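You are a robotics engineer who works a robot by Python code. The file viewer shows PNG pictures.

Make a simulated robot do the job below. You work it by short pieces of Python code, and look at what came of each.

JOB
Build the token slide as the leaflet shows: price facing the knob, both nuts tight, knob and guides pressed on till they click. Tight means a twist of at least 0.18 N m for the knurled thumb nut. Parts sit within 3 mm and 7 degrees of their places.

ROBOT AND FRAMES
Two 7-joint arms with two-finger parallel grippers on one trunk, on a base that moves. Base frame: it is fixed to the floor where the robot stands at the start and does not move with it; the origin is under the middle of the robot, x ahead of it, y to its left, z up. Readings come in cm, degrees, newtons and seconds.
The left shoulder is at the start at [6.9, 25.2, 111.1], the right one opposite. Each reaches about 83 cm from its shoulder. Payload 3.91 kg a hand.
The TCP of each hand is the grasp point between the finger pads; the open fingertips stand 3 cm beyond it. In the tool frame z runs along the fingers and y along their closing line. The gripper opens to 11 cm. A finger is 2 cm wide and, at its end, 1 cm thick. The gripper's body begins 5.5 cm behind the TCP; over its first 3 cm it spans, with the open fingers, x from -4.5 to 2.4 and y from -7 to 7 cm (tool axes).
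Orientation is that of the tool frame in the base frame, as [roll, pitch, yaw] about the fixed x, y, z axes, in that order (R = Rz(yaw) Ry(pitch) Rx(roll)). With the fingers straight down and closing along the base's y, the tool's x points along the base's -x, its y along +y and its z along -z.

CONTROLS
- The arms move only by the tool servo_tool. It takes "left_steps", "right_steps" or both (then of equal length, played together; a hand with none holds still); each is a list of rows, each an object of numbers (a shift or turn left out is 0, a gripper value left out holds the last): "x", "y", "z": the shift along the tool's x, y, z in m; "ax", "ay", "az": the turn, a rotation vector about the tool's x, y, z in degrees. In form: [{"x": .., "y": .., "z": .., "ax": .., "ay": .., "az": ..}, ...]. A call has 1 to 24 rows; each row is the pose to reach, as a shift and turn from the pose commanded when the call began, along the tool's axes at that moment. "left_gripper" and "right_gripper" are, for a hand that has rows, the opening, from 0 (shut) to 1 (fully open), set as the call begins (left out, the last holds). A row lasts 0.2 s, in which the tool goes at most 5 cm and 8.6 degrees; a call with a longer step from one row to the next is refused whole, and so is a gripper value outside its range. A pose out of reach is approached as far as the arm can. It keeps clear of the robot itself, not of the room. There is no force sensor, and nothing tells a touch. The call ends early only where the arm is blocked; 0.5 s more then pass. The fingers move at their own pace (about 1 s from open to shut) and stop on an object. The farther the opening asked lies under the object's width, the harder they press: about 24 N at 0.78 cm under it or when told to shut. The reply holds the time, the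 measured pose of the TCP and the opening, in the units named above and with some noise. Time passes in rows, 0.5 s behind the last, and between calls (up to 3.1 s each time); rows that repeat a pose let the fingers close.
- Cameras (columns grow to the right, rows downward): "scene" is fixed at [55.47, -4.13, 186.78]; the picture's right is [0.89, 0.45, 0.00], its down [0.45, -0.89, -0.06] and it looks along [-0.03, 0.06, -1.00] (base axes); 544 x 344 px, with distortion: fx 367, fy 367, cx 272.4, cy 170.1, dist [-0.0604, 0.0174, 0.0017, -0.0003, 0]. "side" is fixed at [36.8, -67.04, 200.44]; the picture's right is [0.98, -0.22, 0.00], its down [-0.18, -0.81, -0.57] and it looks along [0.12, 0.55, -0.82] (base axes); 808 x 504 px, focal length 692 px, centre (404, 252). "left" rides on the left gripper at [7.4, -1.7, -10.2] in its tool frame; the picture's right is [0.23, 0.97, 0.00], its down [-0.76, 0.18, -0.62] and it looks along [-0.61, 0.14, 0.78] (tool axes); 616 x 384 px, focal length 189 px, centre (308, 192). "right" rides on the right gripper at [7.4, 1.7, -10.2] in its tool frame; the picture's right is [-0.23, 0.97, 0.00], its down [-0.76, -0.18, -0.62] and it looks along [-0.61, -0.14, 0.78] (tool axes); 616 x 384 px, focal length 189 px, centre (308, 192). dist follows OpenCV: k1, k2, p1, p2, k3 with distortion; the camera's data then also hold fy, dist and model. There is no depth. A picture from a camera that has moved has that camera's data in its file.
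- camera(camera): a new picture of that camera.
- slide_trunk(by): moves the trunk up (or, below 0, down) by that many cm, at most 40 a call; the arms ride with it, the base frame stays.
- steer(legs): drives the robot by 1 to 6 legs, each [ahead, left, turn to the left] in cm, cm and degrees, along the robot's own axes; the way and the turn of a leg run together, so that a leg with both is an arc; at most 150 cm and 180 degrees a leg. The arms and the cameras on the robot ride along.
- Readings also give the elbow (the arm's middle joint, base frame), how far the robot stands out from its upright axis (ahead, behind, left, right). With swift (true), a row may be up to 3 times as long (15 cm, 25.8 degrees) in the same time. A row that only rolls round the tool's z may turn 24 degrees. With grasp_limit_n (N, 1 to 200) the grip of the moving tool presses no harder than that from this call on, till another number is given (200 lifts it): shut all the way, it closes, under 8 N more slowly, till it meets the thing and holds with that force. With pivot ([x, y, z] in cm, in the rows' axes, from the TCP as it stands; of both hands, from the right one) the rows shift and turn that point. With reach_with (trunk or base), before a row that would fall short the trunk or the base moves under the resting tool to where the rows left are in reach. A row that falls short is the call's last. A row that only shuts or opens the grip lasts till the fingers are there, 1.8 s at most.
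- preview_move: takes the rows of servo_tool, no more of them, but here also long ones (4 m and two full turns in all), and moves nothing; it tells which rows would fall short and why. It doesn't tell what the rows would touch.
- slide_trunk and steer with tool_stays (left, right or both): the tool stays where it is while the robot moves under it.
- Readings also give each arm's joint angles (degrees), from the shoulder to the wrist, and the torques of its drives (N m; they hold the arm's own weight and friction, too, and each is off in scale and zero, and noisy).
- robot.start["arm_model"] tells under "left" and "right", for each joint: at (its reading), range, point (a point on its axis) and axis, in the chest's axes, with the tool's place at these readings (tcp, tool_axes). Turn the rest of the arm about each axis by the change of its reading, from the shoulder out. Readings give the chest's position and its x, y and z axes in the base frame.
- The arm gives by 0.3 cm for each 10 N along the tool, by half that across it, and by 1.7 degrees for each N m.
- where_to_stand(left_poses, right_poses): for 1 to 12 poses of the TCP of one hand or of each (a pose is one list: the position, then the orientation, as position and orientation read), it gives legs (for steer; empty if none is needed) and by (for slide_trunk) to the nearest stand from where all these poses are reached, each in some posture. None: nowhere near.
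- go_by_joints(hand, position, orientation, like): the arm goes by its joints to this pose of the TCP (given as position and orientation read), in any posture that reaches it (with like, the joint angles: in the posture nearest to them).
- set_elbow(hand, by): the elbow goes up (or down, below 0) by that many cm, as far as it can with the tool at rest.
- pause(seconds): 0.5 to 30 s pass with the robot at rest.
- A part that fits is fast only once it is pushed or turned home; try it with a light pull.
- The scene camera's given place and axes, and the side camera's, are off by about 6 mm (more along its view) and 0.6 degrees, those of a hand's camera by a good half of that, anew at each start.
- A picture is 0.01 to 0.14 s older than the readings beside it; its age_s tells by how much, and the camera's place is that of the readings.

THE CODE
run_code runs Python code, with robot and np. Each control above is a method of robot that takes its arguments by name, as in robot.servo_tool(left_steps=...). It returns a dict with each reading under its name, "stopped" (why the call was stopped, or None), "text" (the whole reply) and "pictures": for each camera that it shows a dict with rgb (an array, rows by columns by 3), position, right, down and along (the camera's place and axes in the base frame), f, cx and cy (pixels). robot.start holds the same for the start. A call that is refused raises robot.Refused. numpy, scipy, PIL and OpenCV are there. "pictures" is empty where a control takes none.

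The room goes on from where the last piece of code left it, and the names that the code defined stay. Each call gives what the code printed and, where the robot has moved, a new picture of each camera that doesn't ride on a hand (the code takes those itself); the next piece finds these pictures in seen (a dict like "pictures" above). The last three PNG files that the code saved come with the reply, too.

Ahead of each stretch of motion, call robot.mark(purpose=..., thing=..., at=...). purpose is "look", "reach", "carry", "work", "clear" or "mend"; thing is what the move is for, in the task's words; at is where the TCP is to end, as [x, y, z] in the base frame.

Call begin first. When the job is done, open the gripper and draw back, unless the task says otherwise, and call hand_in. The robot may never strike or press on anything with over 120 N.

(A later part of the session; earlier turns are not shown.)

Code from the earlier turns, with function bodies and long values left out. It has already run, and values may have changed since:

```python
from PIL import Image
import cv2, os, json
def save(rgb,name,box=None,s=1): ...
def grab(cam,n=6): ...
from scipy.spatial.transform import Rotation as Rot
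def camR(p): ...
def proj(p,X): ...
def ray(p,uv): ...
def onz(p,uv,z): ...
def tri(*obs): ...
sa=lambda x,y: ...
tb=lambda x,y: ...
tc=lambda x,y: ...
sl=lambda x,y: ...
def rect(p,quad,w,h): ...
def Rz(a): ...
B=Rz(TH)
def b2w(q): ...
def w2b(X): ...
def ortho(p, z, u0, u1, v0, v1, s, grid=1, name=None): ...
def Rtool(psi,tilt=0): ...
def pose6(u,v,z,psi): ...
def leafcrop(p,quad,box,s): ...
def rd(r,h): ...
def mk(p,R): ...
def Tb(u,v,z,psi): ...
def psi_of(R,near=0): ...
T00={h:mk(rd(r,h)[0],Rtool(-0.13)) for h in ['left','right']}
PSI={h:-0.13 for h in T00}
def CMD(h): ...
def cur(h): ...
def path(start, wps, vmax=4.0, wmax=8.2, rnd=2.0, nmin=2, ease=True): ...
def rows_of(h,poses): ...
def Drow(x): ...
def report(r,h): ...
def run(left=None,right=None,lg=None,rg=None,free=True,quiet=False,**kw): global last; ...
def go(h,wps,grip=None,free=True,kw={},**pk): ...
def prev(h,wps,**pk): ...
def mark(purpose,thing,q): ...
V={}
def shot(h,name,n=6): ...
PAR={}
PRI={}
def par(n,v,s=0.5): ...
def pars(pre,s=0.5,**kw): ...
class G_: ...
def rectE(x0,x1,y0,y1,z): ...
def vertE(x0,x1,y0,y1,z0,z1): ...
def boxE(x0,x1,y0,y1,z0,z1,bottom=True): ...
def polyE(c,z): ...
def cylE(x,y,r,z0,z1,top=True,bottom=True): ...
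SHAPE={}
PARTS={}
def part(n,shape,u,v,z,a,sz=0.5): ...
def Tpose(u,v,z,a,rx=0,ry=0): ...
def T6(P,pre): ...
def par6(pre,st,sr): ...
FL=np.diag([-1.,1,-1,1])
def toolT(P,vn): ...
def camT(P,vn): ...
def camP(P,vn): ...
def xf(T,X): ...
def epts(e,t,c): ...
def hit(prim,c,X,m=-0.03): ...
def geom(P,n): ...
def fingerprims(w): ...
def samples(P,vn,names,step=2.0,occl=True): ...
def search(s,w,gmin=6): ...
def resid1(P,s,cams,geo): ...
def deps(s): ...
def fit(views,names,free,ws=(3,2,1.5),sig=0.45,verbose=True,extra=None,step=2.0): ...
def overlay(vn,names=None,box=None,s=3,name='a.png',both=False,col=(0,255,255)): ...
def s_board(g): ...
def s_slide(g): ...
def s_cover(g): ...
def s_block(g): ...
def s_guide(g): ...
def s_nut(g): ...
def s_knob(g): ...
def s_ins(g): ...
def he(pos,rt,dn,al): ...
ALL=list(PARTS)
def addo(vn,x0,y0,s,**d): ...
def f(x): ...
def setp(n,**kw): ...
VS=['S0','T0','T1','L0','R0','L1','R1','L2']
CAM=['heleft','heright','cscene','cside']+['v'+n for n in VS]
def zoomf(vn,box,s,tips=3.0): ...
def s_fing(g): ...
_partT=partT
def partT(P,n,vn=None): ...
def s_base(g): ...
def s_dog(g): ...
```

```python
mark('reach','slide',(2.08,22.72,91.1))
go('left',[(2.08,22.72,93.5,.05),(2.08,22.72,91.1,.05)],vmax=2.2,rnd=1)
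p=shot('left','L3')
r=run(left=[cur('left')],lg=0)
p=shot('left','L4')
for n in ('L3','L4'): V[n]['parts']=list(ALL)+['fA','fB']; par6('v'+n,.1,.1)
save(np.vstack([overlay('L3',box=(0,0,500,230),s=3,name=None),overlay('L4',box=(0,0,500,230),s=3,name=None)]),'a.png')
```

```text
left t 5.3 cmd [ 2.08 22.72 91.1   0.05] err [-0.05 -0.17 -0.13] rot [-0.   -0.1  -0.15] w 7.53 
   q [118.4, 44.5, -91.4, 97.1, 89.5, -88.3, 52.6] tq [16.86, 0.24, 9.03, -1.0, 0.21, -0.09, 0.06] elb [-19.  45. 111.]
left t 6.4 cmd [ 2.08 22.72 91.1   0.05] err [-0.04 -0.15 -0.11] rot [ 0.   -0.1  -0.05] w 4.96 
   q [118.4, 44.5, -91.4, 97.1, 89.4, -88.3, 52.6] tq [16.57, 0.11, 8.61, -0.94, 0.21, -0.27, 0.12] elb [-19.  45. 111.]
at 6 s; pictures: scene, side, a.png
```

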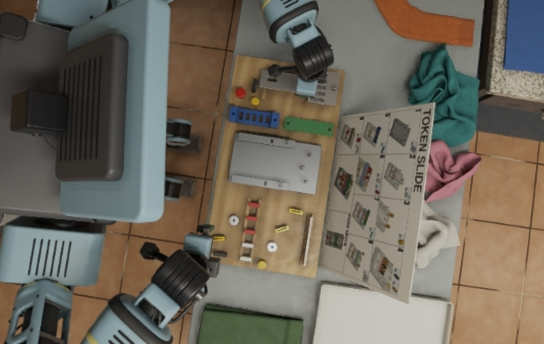

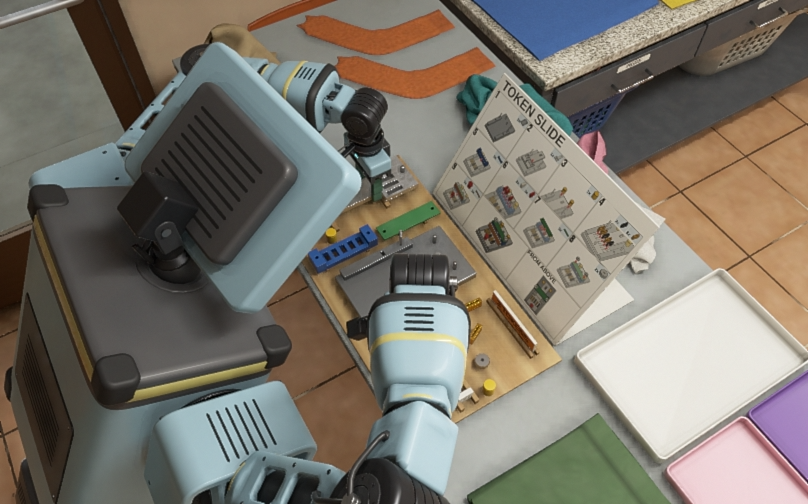

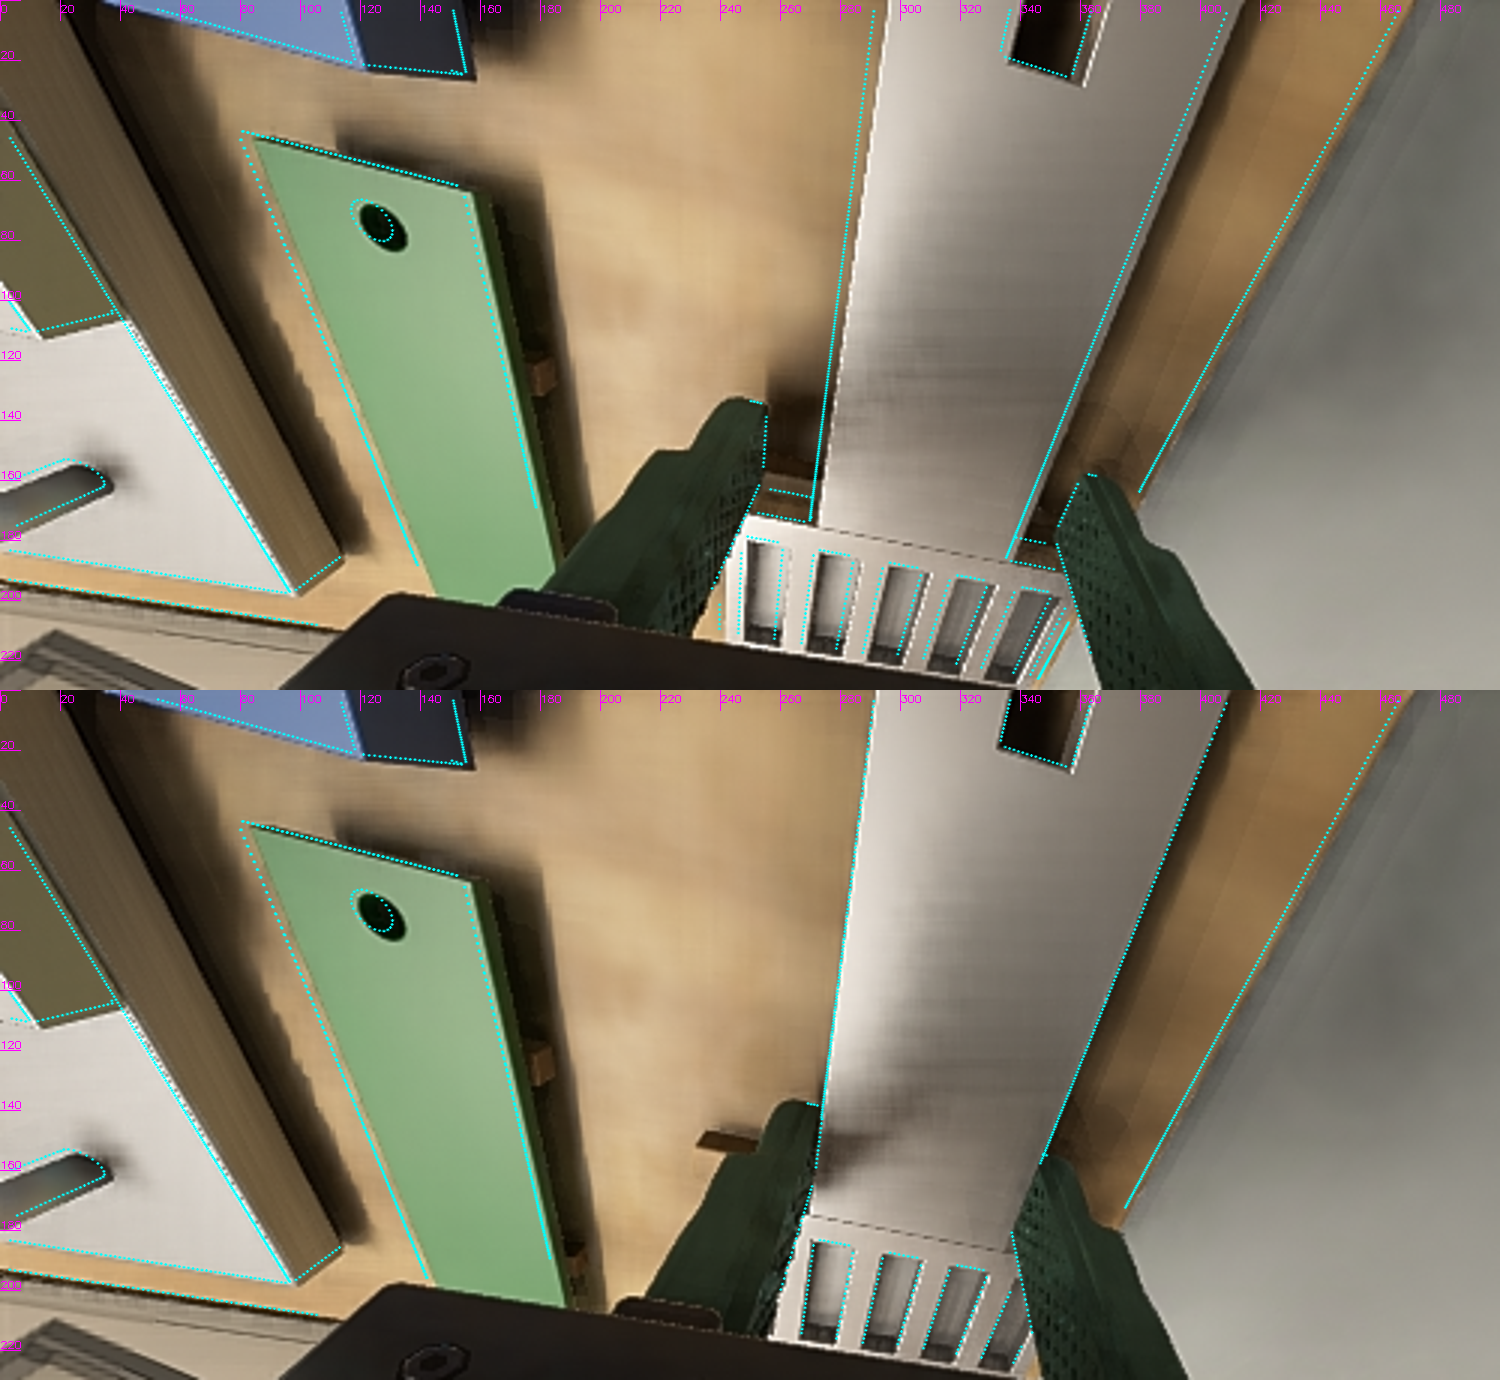

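```python
def vcmp(vn):
    p=V[vn]; Tv=toolT(PAR,vn); Tc=T00[p['hand']]@p['DEL']; Tm=p['meas']
    d=lambda A:np.r_[(A[:3,3]-Tc[:3,3])@B,Rot.from_matrix(A[:3,:3]@Tc[:3,:3].T).as_rotvec(degrees=True)@B]
    print(vn,'vision-cmd',d(Tv),'meas-cmd',d(Tm))
def vprior(vn,st=0.07,sr=0.08,wm=0.6):
    p=V[vn]; D=np.linalg.inv(T00[p['hand']]@p['DEL'])@p['meas']; x=np.r_[D[:3,3],Rot.from_matrix(D[:3,:3]).as_rotvec(degrees=True)]*wm
    for a,v,s in zip(['x','y','z','ax','ay','az'],x,[st]*3+[sr]*3):
        PRI['v'+vn+'.'+a]=(float(v),s); PAR.setdefault('v'+vn+'.'+a,float(v))
def getpose(T):
    R=T[:3,:3]; a=np.degrees(np.arctan2(R[1,0],R[0,0])); rv=Rot.from_matrix(Rz(-np.radians(a))@R).as_rotvec(degrees=True); return T[0,3],T[1,3],T[2,3],a+rv[2],rv[0],rv[1]
def inhand(src,new,vn,st=0.15,sr=1.5,stilt=1.5):
    h=V[vn]['hand']; u,v,z,a,rx,ry=getpose(np.linalg.inv(toolT(PAR,vn)@FL)@partT(PAR,src,vn))
    PARTS[new]=dict(shape=PARTS[src]['shape'],on=h); pars(new,st,u=u,v=v,z=z); par(new+'.a',a,sr); pars(new,stilt,rx=rx,ry=ry)
for n in ('L3','L4'):
    for a in ['x','y','z','ax','ay','az']: PAR.pop('v'+n+'.'+a)
    vprior(n,wm=1)
for n in ('L1','L2','R1'): vprior(n)
V['L4']['parts'].remove('slide'); inhand('slide','slideH','L4'); setp('slideH',v=0); V['L4']['parts'].append('slideH')
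def s_cover(g): return rectE(-g.w,g.w,-g.l,g.l,0)+[('C',(0,s*g.hy,0),g.hr) for s in (1,-1)],[('B',-g.w,g.w,-g.l,g.l,-g.t,0)]
SHAPE['Cover']=s_cover; par('Cover.t',.4,1e-3)
for h in ('left','right'): PRI['he%s.z'%h]=(0,.7)
VS+=['L3','L4']; CAM+=['vL3','vL4']
SS=fit(VS,ALL+['fA','fB','slideH'],CAM+ALL+list(SHAPE)+['slideH'],ws=(2.5,2,1.5,1.5))
for n in ['L0','L1','L2','L3','L4']: vcmp(n)
save(np.vstack([overlay('L3',box=(0,0,500,230),s=3,name=None),overlay('L4',box=(0,0,500,230),s=3,name=None)]),'a.png')
```

```text
n 15500 med|e| 0.17 {'S0': 0.21, 'T0': 0.23, 'T1': 0.22, 'L0': 0.16, 'R0': 0.17, 'L1': 0.15, 'R1': 0.16, 'L2': 0.15, 'L3': 0.14, 'L4': 0.14}
   Board l=30.674(47) w=57.611(79)
   Base x0=-14.059(23) x1=9.537(19) w=6.678(10) t=1.800(500) wi=4.698(12) r0=-12.957(20) r1=2.175(9) rh=1.369(8) sy=5.697(12) sr=0.284(4) gx=6.497(14) gy=3.608(13) gr=0.386(4) px=-3.988(18) pl=0.316(15) py=5.669(33) pw=0.480(32) cx=4.999(14) cr=0.485(6)
   Slide x1=3.193(23) wt=2.483(6) xs=-10.364(23) wh=4.609(11) x0=-18.143(39) t=1.148(13) sl=1.308(18) sw=0.584(4) px=-12.956(26) pl=1.837(7) pp=1.788(4) pw=0.524(3) kx=-16.955(35) kr=0.458(10) kh=1.514(33)
   Cover w=1.775(6) l=6.658(16) hy=5.684(16) hr=0.373(5)
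   Block w=1.987(5) l=6.668(10) li=4.675(11) h=2.462(14) d=1.266(10) hy=5.709(12) hr=0.345(7) px=-0.011(9) pl=0.998(6) pp=1.797(4) pw=0.509(5)
   Guide r=1.022(7) h=2.542(25)
   Nut r=1.245(8) h=1.444(24) hr=0.271(10)
   Knob r=1.265(18) h=2.671(83) h1=1.849(61) r0=1.052(18)
   Ins l=1.777(7) w=0.491(5) h=1.990(17)
   Dog l=1.481(11) w=0.502(5) t=0.600(500)
   board u=-2.638(44) v=-0.034(37) z=86.928(61) a=0.060(62)
   base u=-0.377(42) v=0.039(32) z=88.799(59) a=-0.038(62)
   slide u=-6.858(42) v=22.738(36) z=88.969(60) a=180.028(61)
   cover u=4.924(47) v=11.500(32) z=88.072(59) a=-90.089(98)
   block u=-10.038(36) v=11.511(30) z=90.050(58) a=-90.065(72)
   g1 u=-7.806(23) v=15.890(32)
   g2 u=0.540(27) v=-26.909(41)
   knob u=-12.179(27) v=17.628(38)
   n1 u=-8.649(23) v=-16.594(30)
   n2 u=2.540(25) v=-22.065(36)
   k1 u=-8.788(25) v=20.533(36) a=86.266(561)
   k2 u=-10.939(26) v=-26.037(38) a=0.245(462)
   b1 u=7.419(27) v=-11.768(27) a=-3.884(713)
   b2 u=4.460(26) v=-16.958(31) a=26.003(749)
   b3 u=-12.068(26) v=-21.980(35) a=11.767(515)
   d1 u=-6.525(55) v=-11.745(42) z=89.287(69) a=0.046(1340)
   d2 u=-6.550(51) v=-15.322(43) z=89.278(64) a=0.144(966)
   d3 u=-6.540(52) v=-18.920(47) z=89.274(64) a=0.247(971)
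   d4 u=-6.575(52) v=-22.492(50) z=89.307(63) a=0.000(835)
   d5 u=-6.550(54) v=-26.081(54) z=89.287(64) a=0.113(842)
   heleft x=0.107(15) y=0.142(25) z=1.176(44) ax=-0.248(59) ay=-0.126(57) az=-0.030(43)
   heright x=-0.000(21) y=-0.040(28) z=0.431(43) ax=-0.078(74) ay=0.025(74) az=0.127(52)
   cscene x=0.169(328) y=-0.469(253) z=-0.172(113) ax=-0.258(143) ay=-0.181(190) az=-0.183(57)
   cside x=0.097(201) y=-0.425(174) z=0.283(169) ax=0.008(72) ay=-0.109(85) az=0.136(60)
   vL1 x=0.084(36) y=-0.033(36) z=0.104(37) ax=0.057(50) ay=-0.018(59) az=-0.041(42)
   vR1 x=-0.008(43) y=0.032(48) z=-0.116(41) ax=0.063(58) ay=-0.037(64) az=0.019(56)
   vL2 x=0.036(34) y=-0.014(35) z=0.129(32) ax=0.036(49) ay=-0.006(58) az=0.092(41)
   vL0 x=-0.079(40) y=-0.037(38) z=-0.128(41) ax=-0.108(51) ay=-0.009(70) az=0.024(43)
   vR0 x=0.008(48) y=0.105(48) z=-0.013(40) ax=0.028(61) ay=-0.049(69) az=0.021(58)
   fing hx=0.957(9) d=0.049(14) tip=2.979(29) tp=-0.002(22)
   vL3 x=0.047(34) y=-0.159(35) z=0.095(33) ax=0.069(48) ay=-0.101(56) az=0.105(40)
   vL4 x=0.045(35) y=-0.137(36) z=0.084(36) ax=0.043(60) ay=-0.145(62) az=0.088(46)
   slideH u=-8.902(27) v=-0.004(14) z=-2.074(64) a=-180.012(75) rx=-0.238(398) ry=0.027(264)
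L0 vision-cmd [ 0.06 -0.06  0.13  0.1  -0.04 -0.02] meas-cmd [-0. -0.  0. -0. -0. -0.]
L1 vision-cmd [-0.08 -0.03 -0.1  -0.06 -0.02  0.04] meas-cmd [ 0.    0.    0.   -0.1  -0.1   0.03]
L2 vision-cmd [-0.04 -0.01 -0.13 -0.04 -0.01 -0.09] meas-cmd [-0.08  0.05 -0.1  -0.    0.   -0.1 ]
L3 vision-cmd [-0.05 -0.16 -0.09 -0.07 -0.1  -0.1 ] meas-cmd [-0.05 -0.17 -0.13 -0.   -0.1  -0.15]
L4 vision-cmd [-0.04 -0.14 -0.08 -0.04 -0.14 -0.09] meas-cmd [-0.04 -0.15 -0.11  0.   -0.1  -0.05]
at 6 s; pictures: a.png
```

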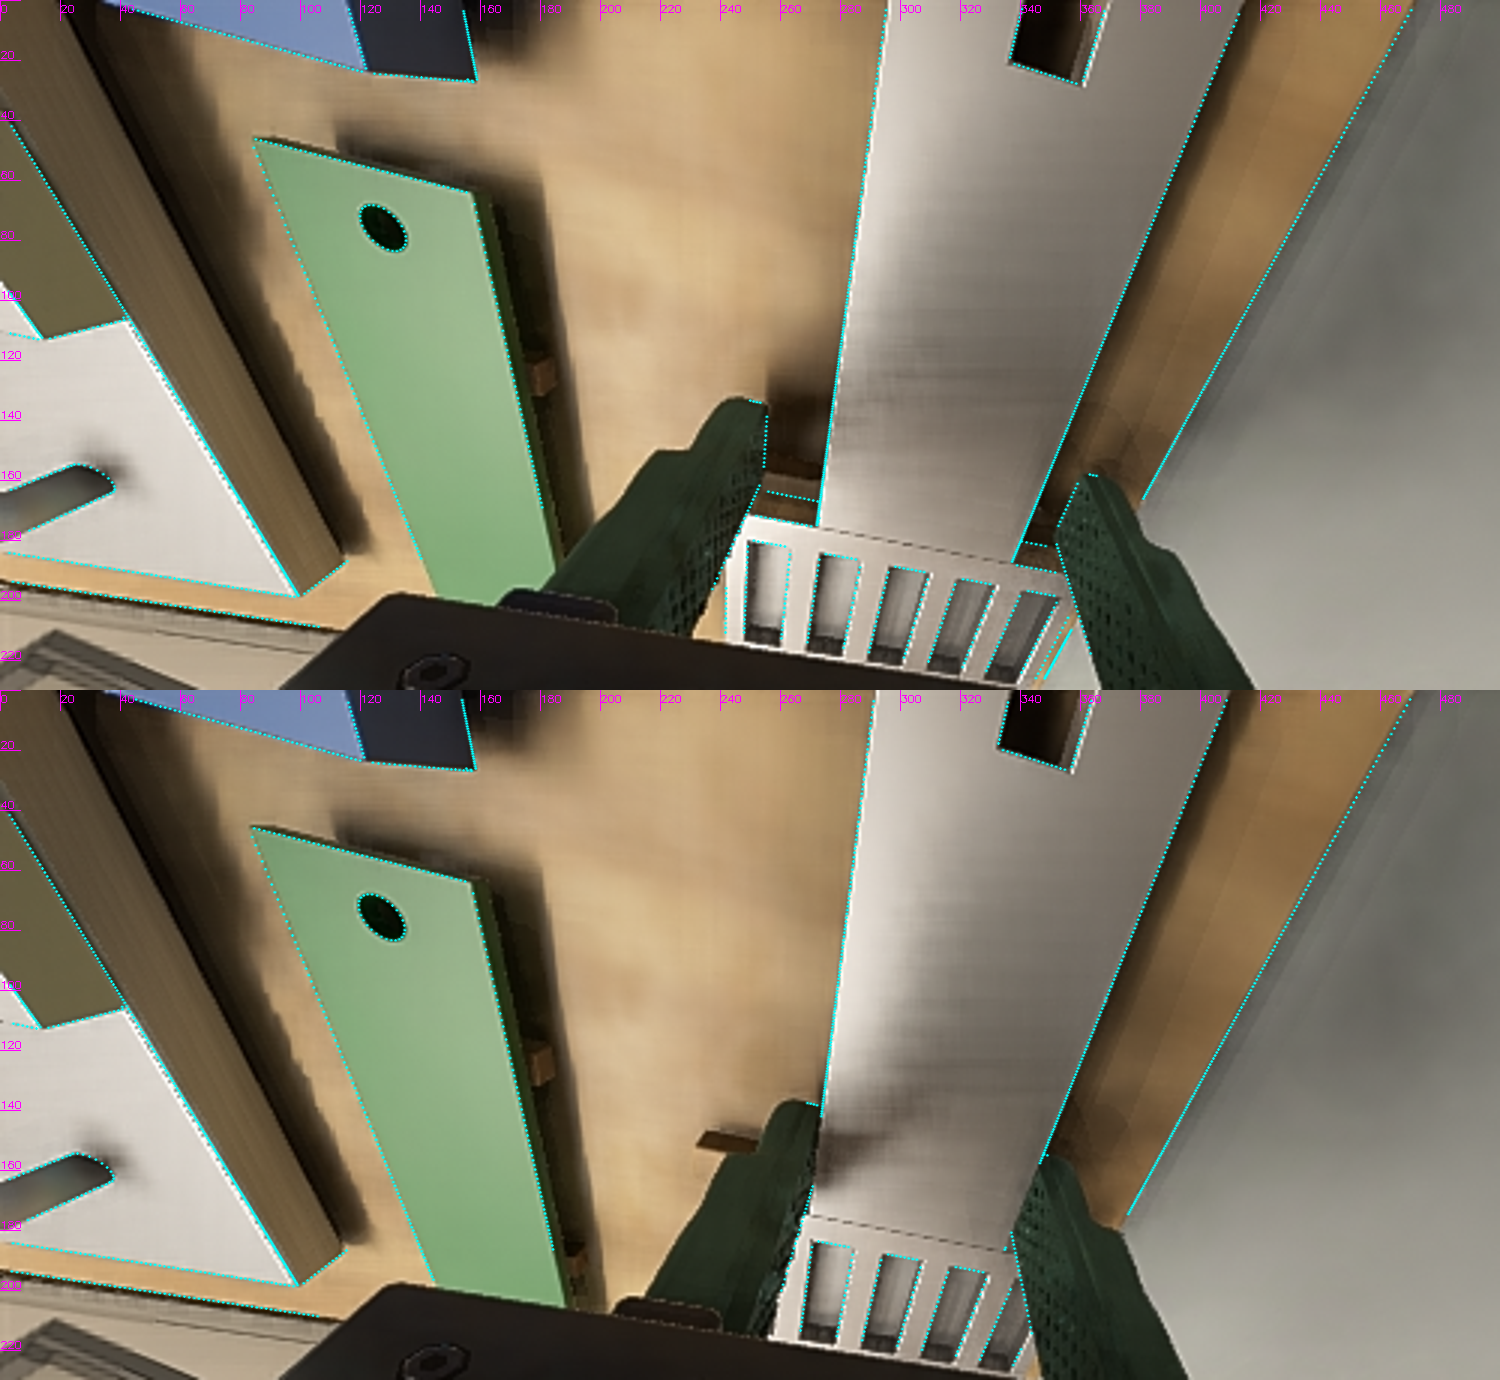

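```python
mark('carry','slide',(-4.28,.04,98.5))
c=cur('left')
wps=[(c[0],c[1],93.2,0),(0.5,18,99.3,-45),(-3.8,1.8,99.8,-160),(-4.28,.04,98.7,-180)]
ps=path(c,wps,wmax=8.5,rnd=2.5,ease=False,vmax=2.2); print(len(ps))
r=run(left=ps)
def newshot(h,name,parts):
    p=shot(h,name); p['parts']=list(parts)+['fA','fB']; vprior(name,wm=.8); return p
NOW=[n for n in ALL if n!='slide']
newshot('left','L5',NOW+['slideH'])
overlay('L5',s=2.6,name='a.png',both=True);
```

```text
22
left t 11.3 cmd [  -4.28    0.04   98.7  -180.  ] err [-0.31 -0.01 -0.04] rot [0.1 0.  0.2] w 4.96 
   q [122.0, 14.8, -82.7, 95.7, 93.8, -97.8, -98.3] tq [18.36, 1.39, 10.37, -0.66, 0.28, -0.05, 0.09] elb [-12.  30. 113.]
at 11 s; pictures: scene, side, a.png
```

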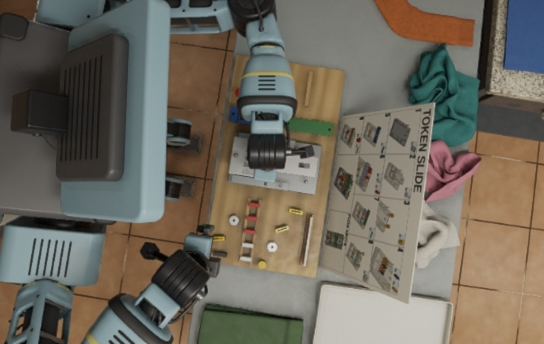

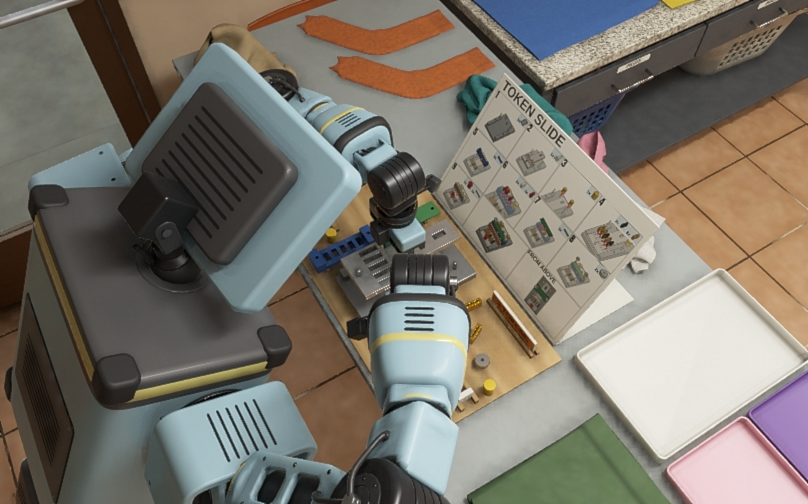

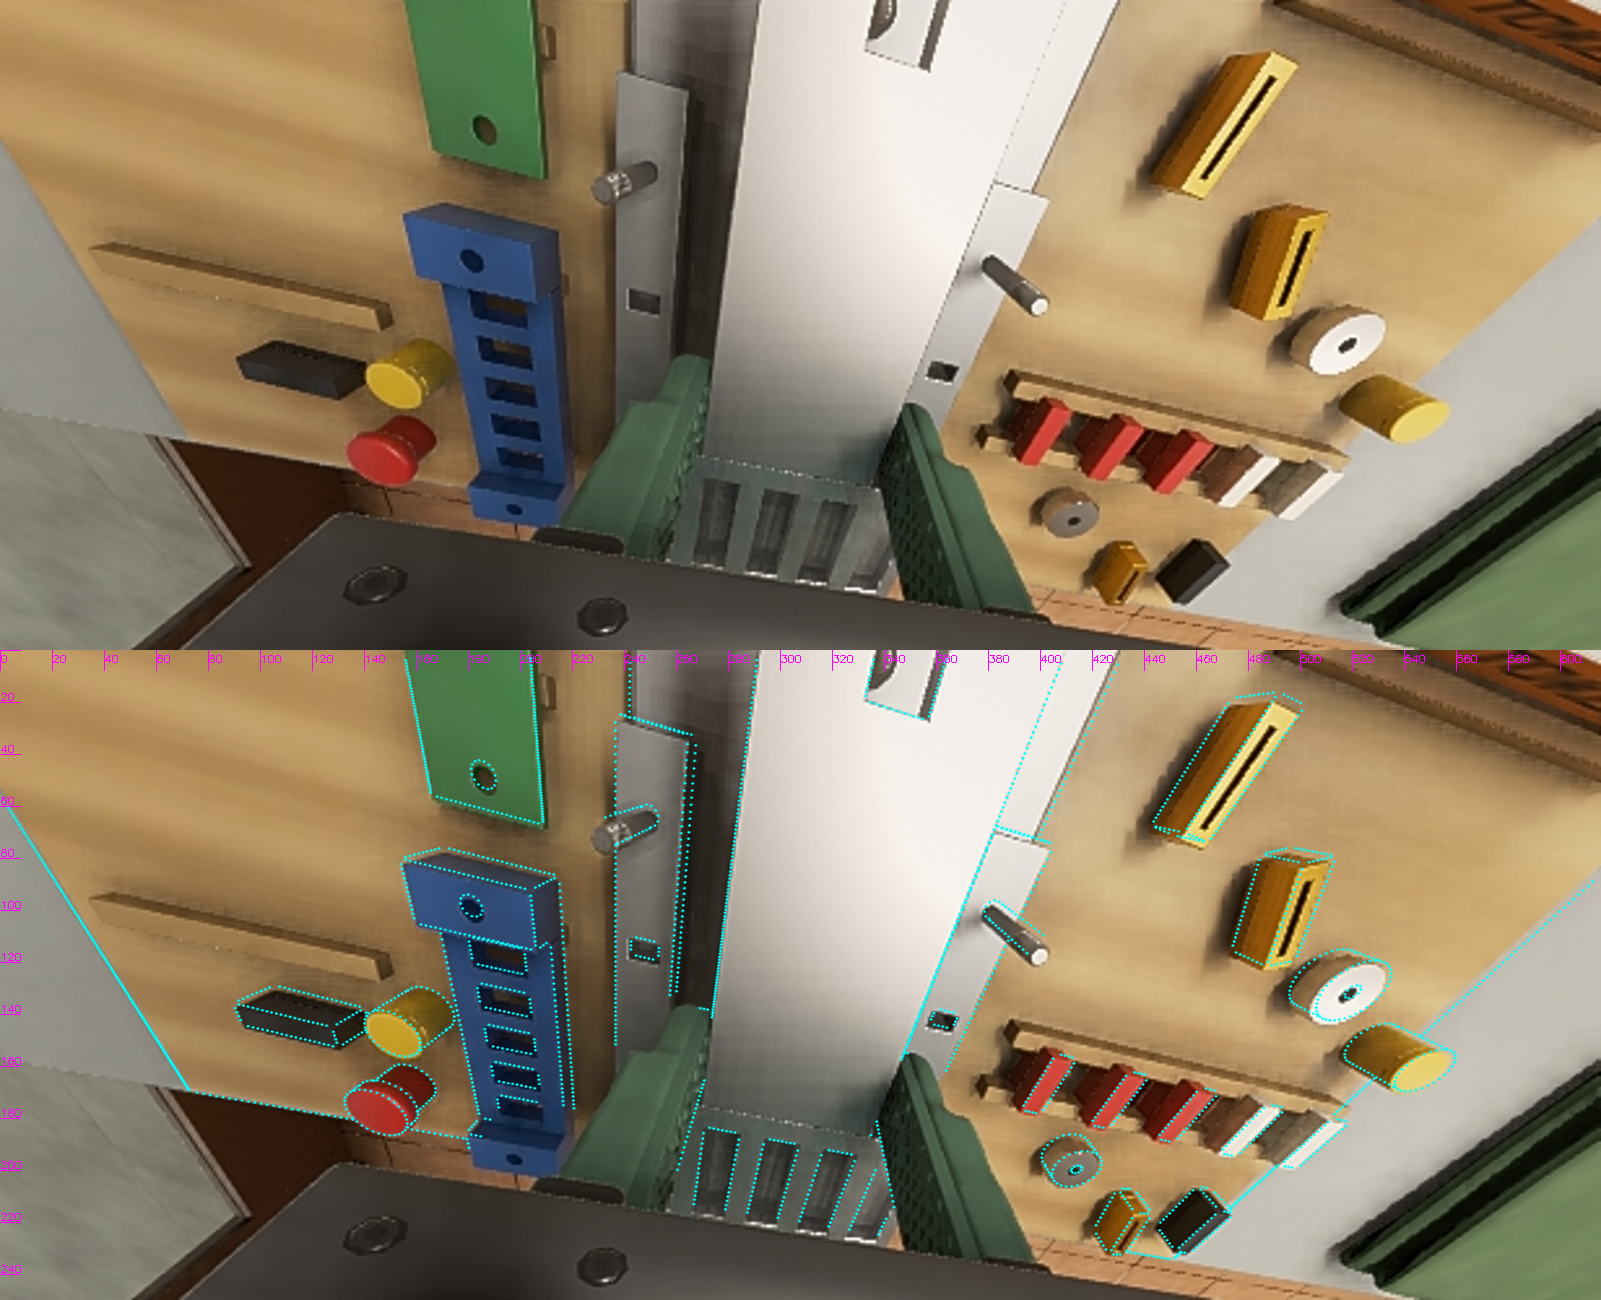

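```python
VS+=['L5']; CAM+=['vL5']
SS=fit(VS,ALL+['fA','fB','slideH'],CAM+ALL+list(SHAPE)+['slideH'],ws=(2.5,2,1.5,1.5))
for n in ['L0','L1','L2','L3','L4','L5']: vcmp(n)
overlay('L5',box=(360,0,580,240),s=6,name='a.png',names=[]); overlay('L5',box=(80,0,420,230),s=4.6,name='b.png');
```

```text
n 17858 med|e| 0.18 {'S0': 0.22, 'T0': 0.23, 'T1': 0.22, 'L0': 0.17, 'R0': 0.18, 'L1': 0.15, 'R1': 0.17, 'L2': 0.15, 'L3': 0.15, 'L4': 0.16, 'L5': 0.2}
   Board l=30.637(44) w=57.562(76)
   Base x0=-14.046(22) x1=9.535(17) w=6.665(9) t=1.800(500) wi=4.691(10) r0=-12.943(18) r1=2.172(7) rh=1.370(7) sy=5.692(10) sr=0.285(3) gx=6.493(13) gy=3.599(13) gr=0.386(4) px=-3.967(11) pl=0.337(8) py=5.681(14) pw=0.535(12) cx=4.992(12) cr=0.484(6)
   Slide x1=3.190(23) wt=2.480(6) xs=-10.358(23) wh=4.607(10) x0=-18.130(38) t=1.148(12) sl=1.306(18) sw=0.587(3) px=-12.949(25) pl=1.836(7) pp=1.787(4) pw=0.524(3) kx=-16.943(34) kr=0.458(10) kh=1.513(33)
   Cover w=1.776(5) l=6.654(16) hy=5.679(16) hr=0.374(5)
   Block w=1.983(5) l=6.663(9) li=4.680(10) h=2.458(14) d=1.265(9) hy=5.702(11) hr=0.349(7) px=-0.012(8) pl=1.005(5) pp=1.797(4) pw=0.514(4)
   Guide r=1.024(5) h=2.536(18)
   Nut r=1.255(7) h=1.459(17) hr=0.276(8)
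   Knob r=1.324(14) h=2.539(42) h1=1.904(46) r0=1.069(12)
   Ins l=1.773(4) w=0.483(4) h=2.020(12)
   Dog l=1.480(8) w=0.497(5) t=0.600(500)
   board u=-2.695(35) v=-0.023(34) z=86.975(54) a=0.031(60)
   base u=-0.434(33) v=0.041(29) z=88.836(53) a=-0.050(56)
   slide u=-6.906(37) v=22.732(34) z=89.013(54) a=179.999(59)
   cover u=4.863(38) v=11.495(30) z=88.120(53) a=-90.109(92)
   block u=-10.086(30) v=11.510(28) z=90.096(51) a=-90.054(67)
   g1 u=-7.796(21) v=15.879(29)
   g2 u=0.563(22) v=-26.903(39)
   knob u=-12.160(25) v=17.654(32)
   n1 u=-8.639(21) v=-16.598(28)
   n2 u=2.545(21) v=-22.061(34)
   k1 u=-8.806(23) v=20.511(32) a=86.715(379)
   k2 u=-10.925(25) v=-26.036(36) a=0.254(423)
   b1 u=7.393(18) v=-11.783(25) a=-3.980(439)
   b2 u=4.448(18) v=-16.972(29) a=25.704(489)
   b3 u=-12.055(24) v=-21.980(33) a=11.661(471)
   d1 u=-6.600(39) v=-11.733(38) z=89.349(57) a=-0.065(935)
   d2 u=-6.615(40) v=-15.315(40) z=89.349(54) a=0.047(788)
   d3 u=-6.612(42) v=-18.909(43) z=89.344(55) a=0.154(809)
   d4 u=-6.622(43) v=-22.479(46) z=89.356(54) a=-0.008(744)
   d5 u=-6.613(45) v=-26.064(50) z=89.353(54) a=0.247(744)
   heleft x=0.107(13) y=0.155(23) z=1.119(38) ax=-0.218(48) ay=-0.126(50) az=-0.017(41)
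   heright x=0.001(21) y=-0.032(27) z=0.378(37) ax=-0.062(72) ay=0.018(72) az=0.126(51)
   cscene x=0.209(323) y=-0.409(251) z=-0.173(110) ax=-0.218(142) ay=-0.236(187) az=-0.159(55)
   cside x=0.107(191) y=-0.436(165) z=0.330(163) ax=0.004(68) ay=-0.133(81) az=0.164(58)
   vL1 x=0.082(35) y=-0.024(33) z=0.106(35) ax=0.068(46) ay=-0.007(56) az=-0.046(38)
   vR1 x=0.003(42) y=0.038(45) z=-0.108(38) ax=0.062(58) ay=-0.037(64) az=0.021(56)
   vL2 x=0.052(32) y=-0.020(34) z=0.140(30) ax=0.030(48) ay=-0.003(57) az=0.106(38)
   vL0 x=-0.078(39) y=-0.035(35) z=-0.122(39) ax=-0.078(48) ay=-0.013(68) az=0.024(40)
   vR0 x=0.012(46) y=0.094(46) z=-0.008(38) ax=0.028(60) ay=-0.046(69) az=0.019(58)
   fing hx=0.962(8) d=0.070(10) tip=2.982(29) tp=-0.005(22)
   vL3 x=0.067(32) y=-0.164(33) z=0.104(31) ax=0.065(47) ay=-0.109(55) az=0.121(38)
   vL4 x=0.065(32) y=-0.143(34) z=0.095(34) ax=0.044(60) ay=-0.153(61) az=0.103(45)
   slideH u=-8.922(24) v=-0.000(13) z=-2.050(57) a=-180.028(66) rx=-0.198(320) ry=0.149(235)
   vL5 x=-0.174(41) y=0.006(29) z=-0.003(28) ax=0.054(44) ay=0.017(56) az=-0.188(37)
L0 vision-cmd [ 0.06 -0.06  0.12  0.07 -0.04 -0.02] meas-cmd [-0. -0.  0. -0. -0. -0.]
L1 vision-cmd [-0.08 -0.02 -0.11 -0.07 -0.01  0.05] meas-cmd [ 0.    0.    0.   -0.1  -0.1   0.03]
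L2 vision-cmd [-0.05 -0.02 -0.14 -0.03 -0.   -0.11] meas-cmd [-0.08  0.05 -0.1  -0.    0.   -0.1 ]
L3 vision-cmd [-0.07 -0.16 -0.1  -0.06 -0.11 -0.12] meas-cmd [-0.05 -0.17 -0.13 -0.   -0.1  -0.15]
L4 vision-cmd [-0.06 -0.14 -0.1  -0.04 -0.15 -0.1 ] meas-cmd [-0.04 -0.15 -0.11  0.   -0.1  -0.05]
L5 vision-cmd [-0.17 -0.01  0.    0.05 -0.02  0.19] meas-cmd [-0.31 -0.01 -0.04  0.1   0.    0.2 ]
at 11 s; pictures: a.png, b.png
```

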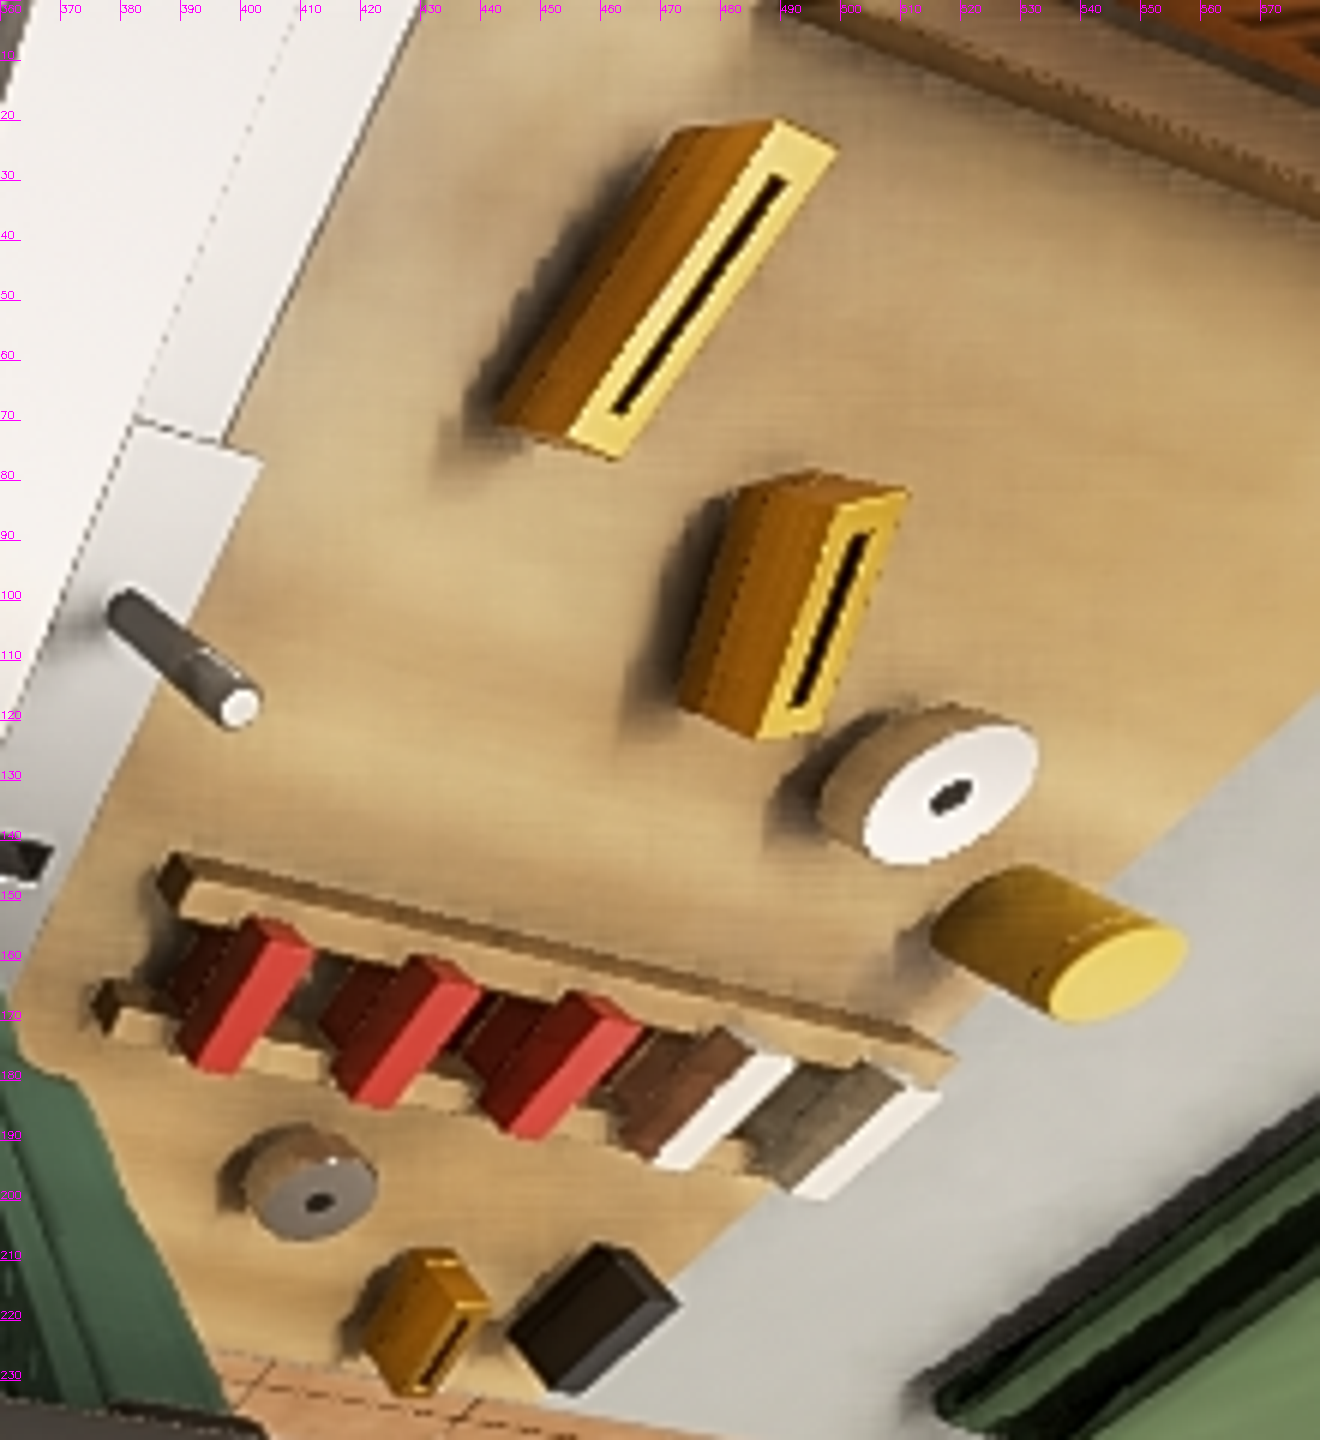

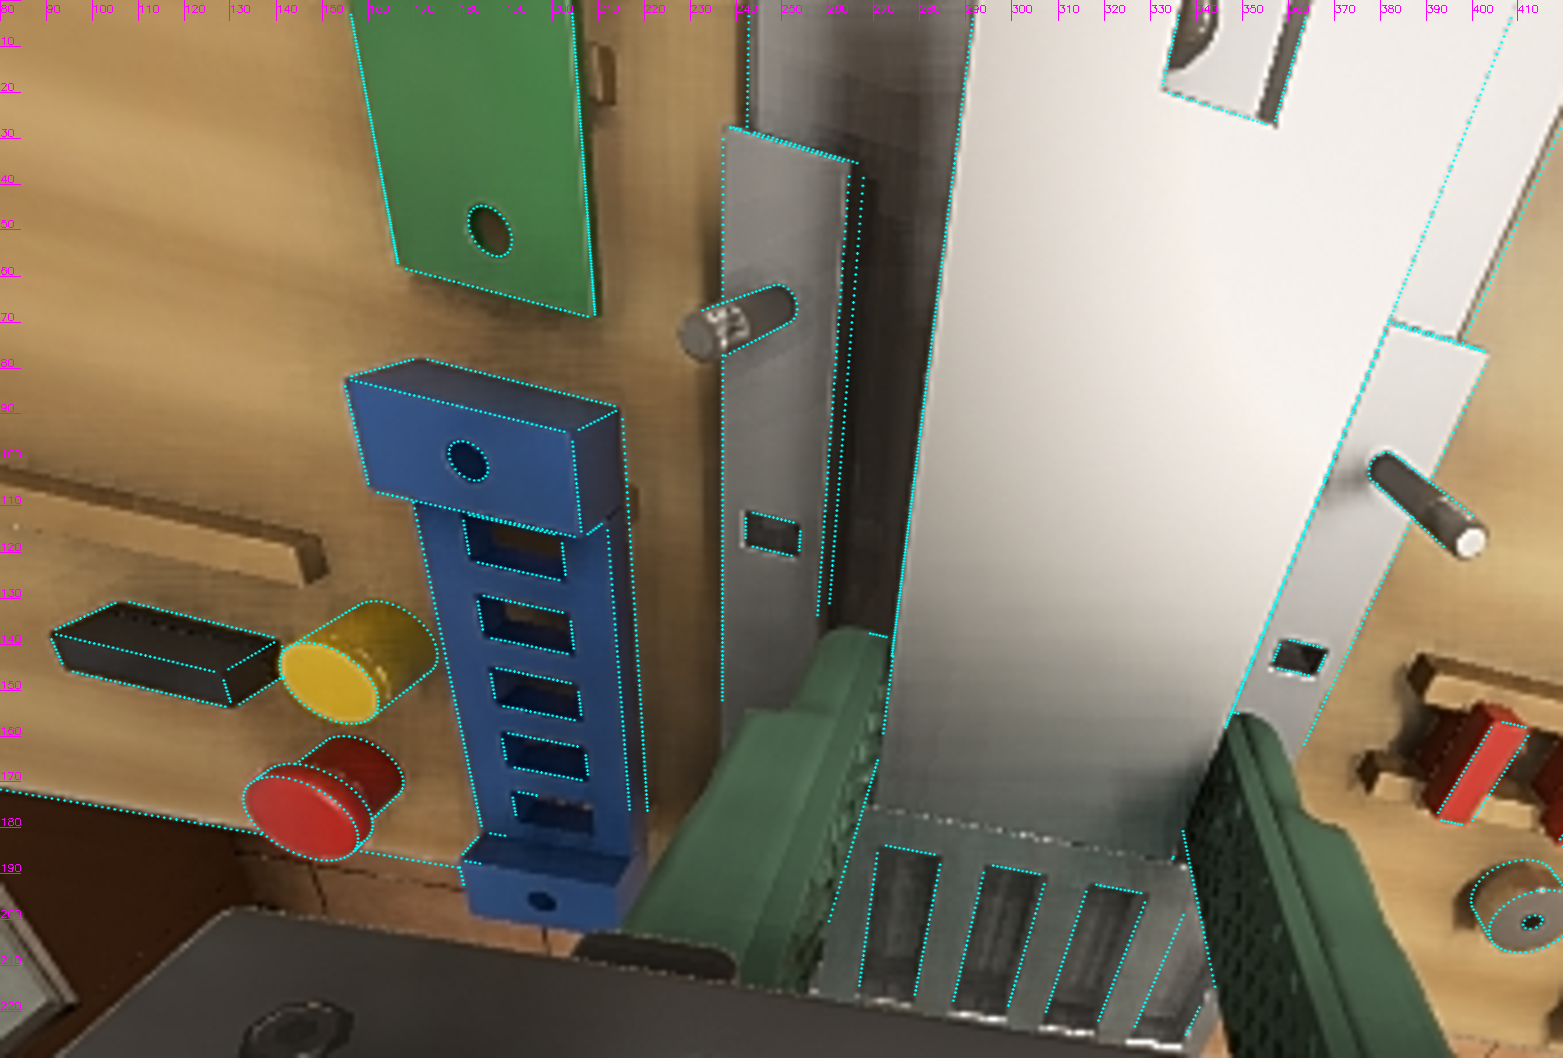

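```python
def rel(held,ref,vn): return np.array(getpose(np.linalg.inv(partT(PAR,ref,vn))@partT(PAR,held,vn)))
def aim(held,ref,tgt,vn,pt=(0,0,0),sym=360,comp=True):
    # commanded (u,v,z,psi) that puts the held part's point pt at tgt=(x,y,z,a) of ref
    h=V[vn]['hand']; Tt=toolT(PAR,vn); Th=partT(PAR,held,vn); Tr=partT(PAR,ref,vn)
    a=rel(held,ref,vn)[3]; da=0 if tgt[3] is None else (tgt[3]-a+sym/2)%sym-sym/2
    d=xf(Th,pt)-Tt[:3,3]; newp=xf(Tr,tgt[:3])-Rz(np.radians(da))@d
    Tc=T00[h]@V[vn]['DEL']; ps=psi_of(Tc[:3,:3],PSI[h])
    if comp: return np.r_[w2b(newp-(Tt[:3,3]-Tc[:3,3])),ps+da]
    return np.r_[w2b(newp),psi_of(Tt[:3,:3],PSI[h])+da]
q=aim('slideH','base',(PAR['Base.cx'],0,1.2,0),'L5'); print(q,rel('slideH','base','L5'))
mark('carry','slide',q)
go('left',[(q[0]-.05,q[1],q[2]+2.3,q[3])],vmax=2)
newshot('left','L6',NOW+['slideH'])
def loc(vn,held=None,ref=None,names=None,ws=(2.5,2,1.5),free=()):
    fit([vn],names or [n for n in V[vn]['parts'] if n not in('fA','fB')],['v'+vn]+([held] if held else [])+list(free),ws=ws); vcmp(vn)
    if held and ref: print('rel',rel(held,ref,vn))
loc('L6','slideH','base')
overlay('L6',s=2.6,name='a.png',both=True);
```

```text
[  -4.19    0.04   92.08 -180.21] [ 4.9   0.03  7.82  0.21 -0.14  0.13]
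left t 12.4 cmd [  -4.24    0.04   94.38 -180.21] err [ 0.02 -0.13 -0.07] rot [0.1  0.1  0.11] w 4.96 
   q [118.4, 15.1, -85.8, 96.1, 90.0, -94.1, -99.0] tq [18.38, -0.09, 10.01, -0.94, 0.09, 0.01, 0.1] elb [-12.  30. 111.]
n 2407 med|e| 0.18 {'L6': 0.18}
   slideH u=-8.933(6) v=0.007(8) z=-2.033(49) a=-179.998(54) rx=-0.093(494) ry=0.159(288)
   vL6 x=0.009(3) y=0.066(4) z=0.029(3) ax=0.044(13) ay=-0.019(26) az=-0.013(8)
L6 vision-cmd [ 0.01 -0.07 -0.03  0.04  0.02  0.01] meas-cmd [ 0.02 -0.13 -0.07  0.1   0.1   0.11]
rel [ 5.13 -0.09  3.48 -0.14 -0.05  0.18]
at 12 s; pictures: scene, side, a.png
```

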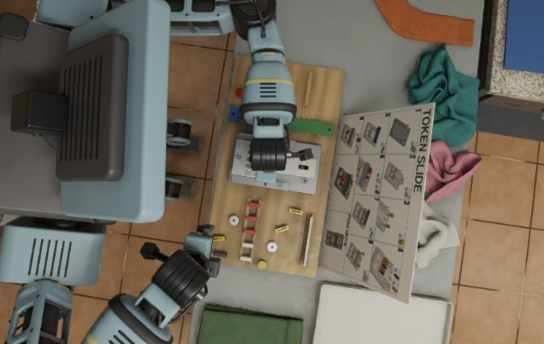

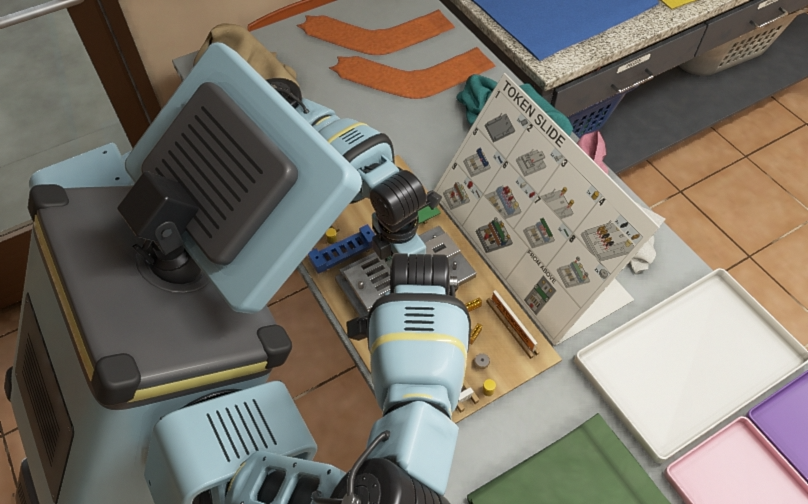

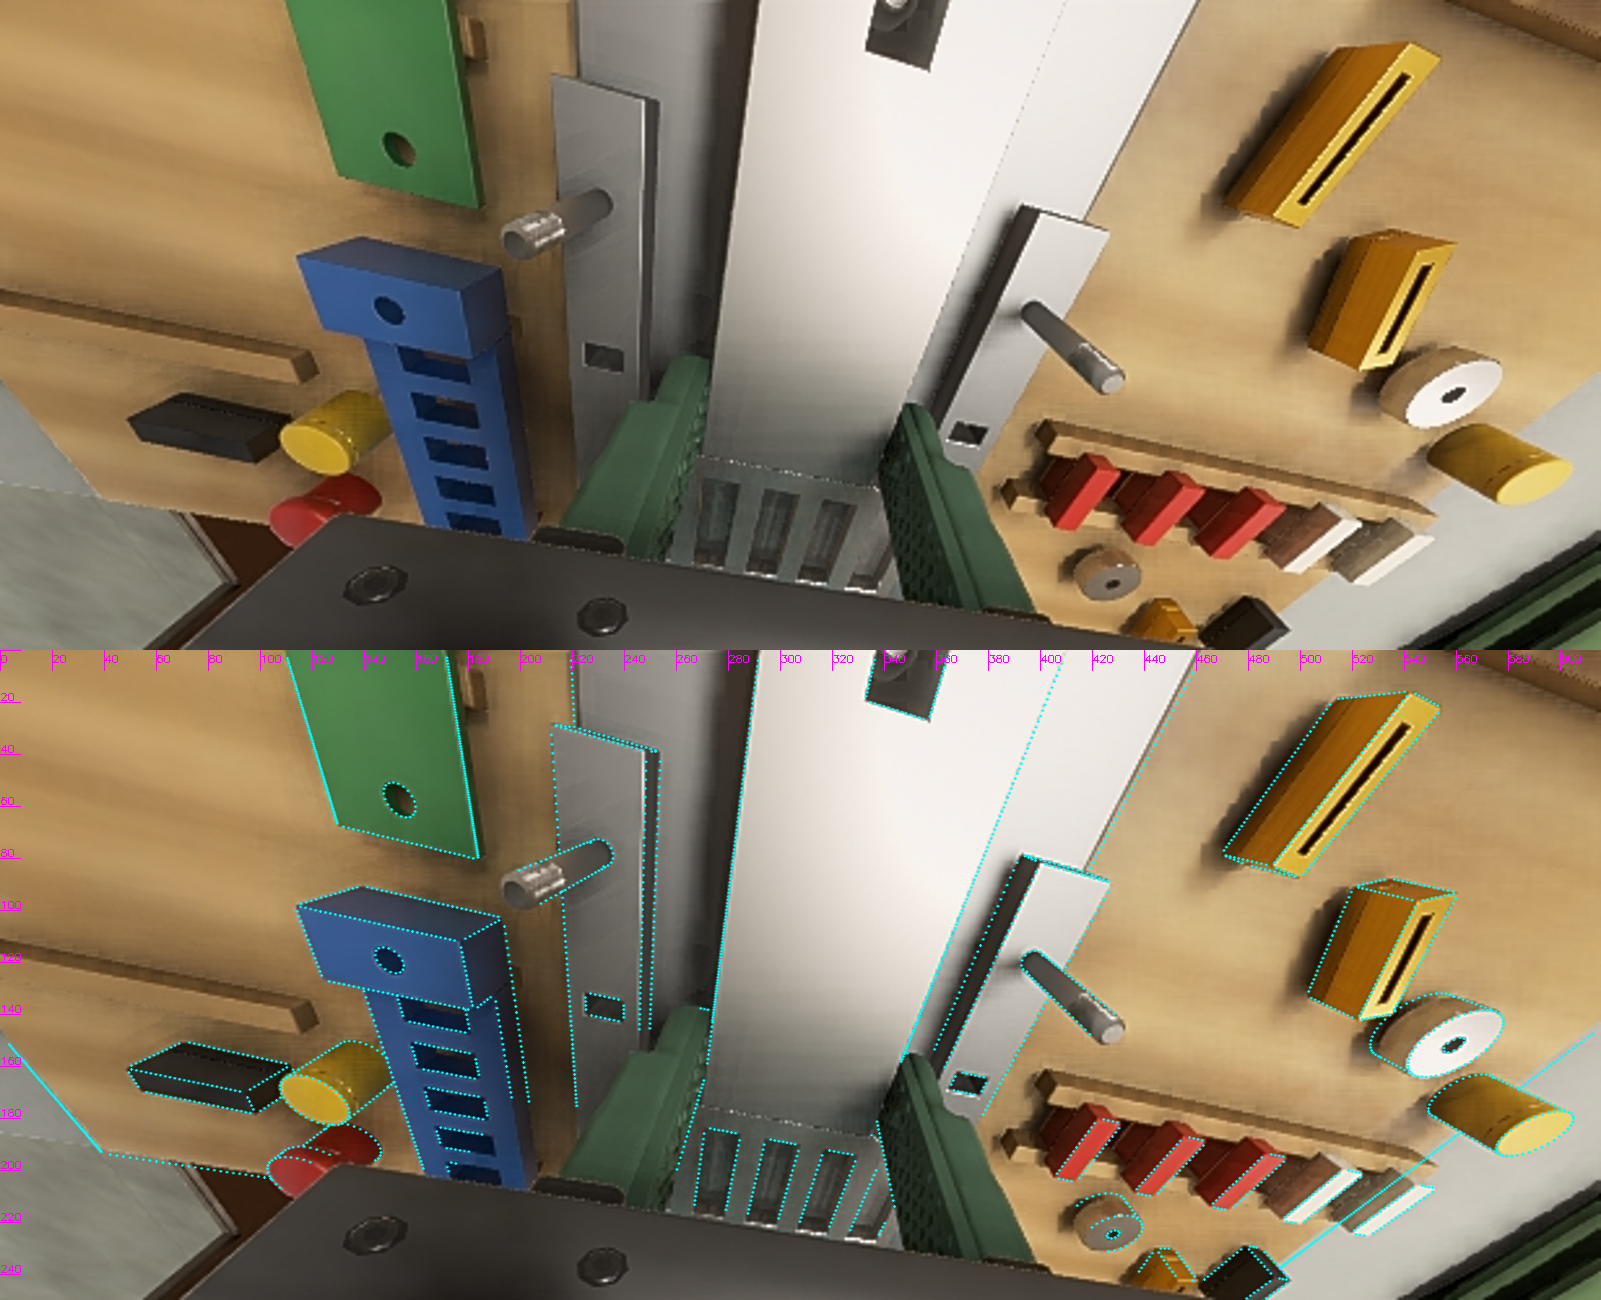

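```python
q=aim('slideH','base',(PAR['Base.cx'],0,1.17,0),'L6'); print(q)
mark('carry','slide',q)
go('left',[(q[0],q[1],q[2]+1.9,q[3]),q],vmax=.8,rnd=.2,free=False)
newshot('left','L7',NOW+['slideH']); loc('L7','slideH','base')
overlay('L7',s=2.6,name='a.png',both=True);
```

```text
[  -4.38    0.12   92.07 -180.07]
left t 13.7 cmd [  -4.38    0.12   92.07 -180.07] err [-0.03 -0.07 -0.17] rot [ 0.    0.1  -0.03] w 4.96 
   q [116.2, 15.3, -87.1, 96.6, 87.8, -92.4, -98.8] tq [18.12, 0.84, 10.18, -0.01, 0.24, -0.06, 0.05] elb [-12.  30. 110.]
n 2479 med|e| 0.2 {'L7': 0.2}
   slideH u=-8.920(7) v=0.002(8) z=-2.033(50) a=-179.983(54) rx=-0.623(478) ry=0.110(294)
   vL7 x=0.003(2) y=0.079(3) z=0.040(2) ax=0.016(11) ay=-0.019(22) az=0.107(8)
L7 vision-cmd [ 0.   -0.08 -0.04  0.02  0.02 -0.11] meas-cmd [-0.03 -0.07 -0.17  0.    0.1  -0.03]
rel [ 4.97 -0.03  1.16 -0.1  -0.61  0.13]
at 14 s; pictures: scene, side, a.png
```

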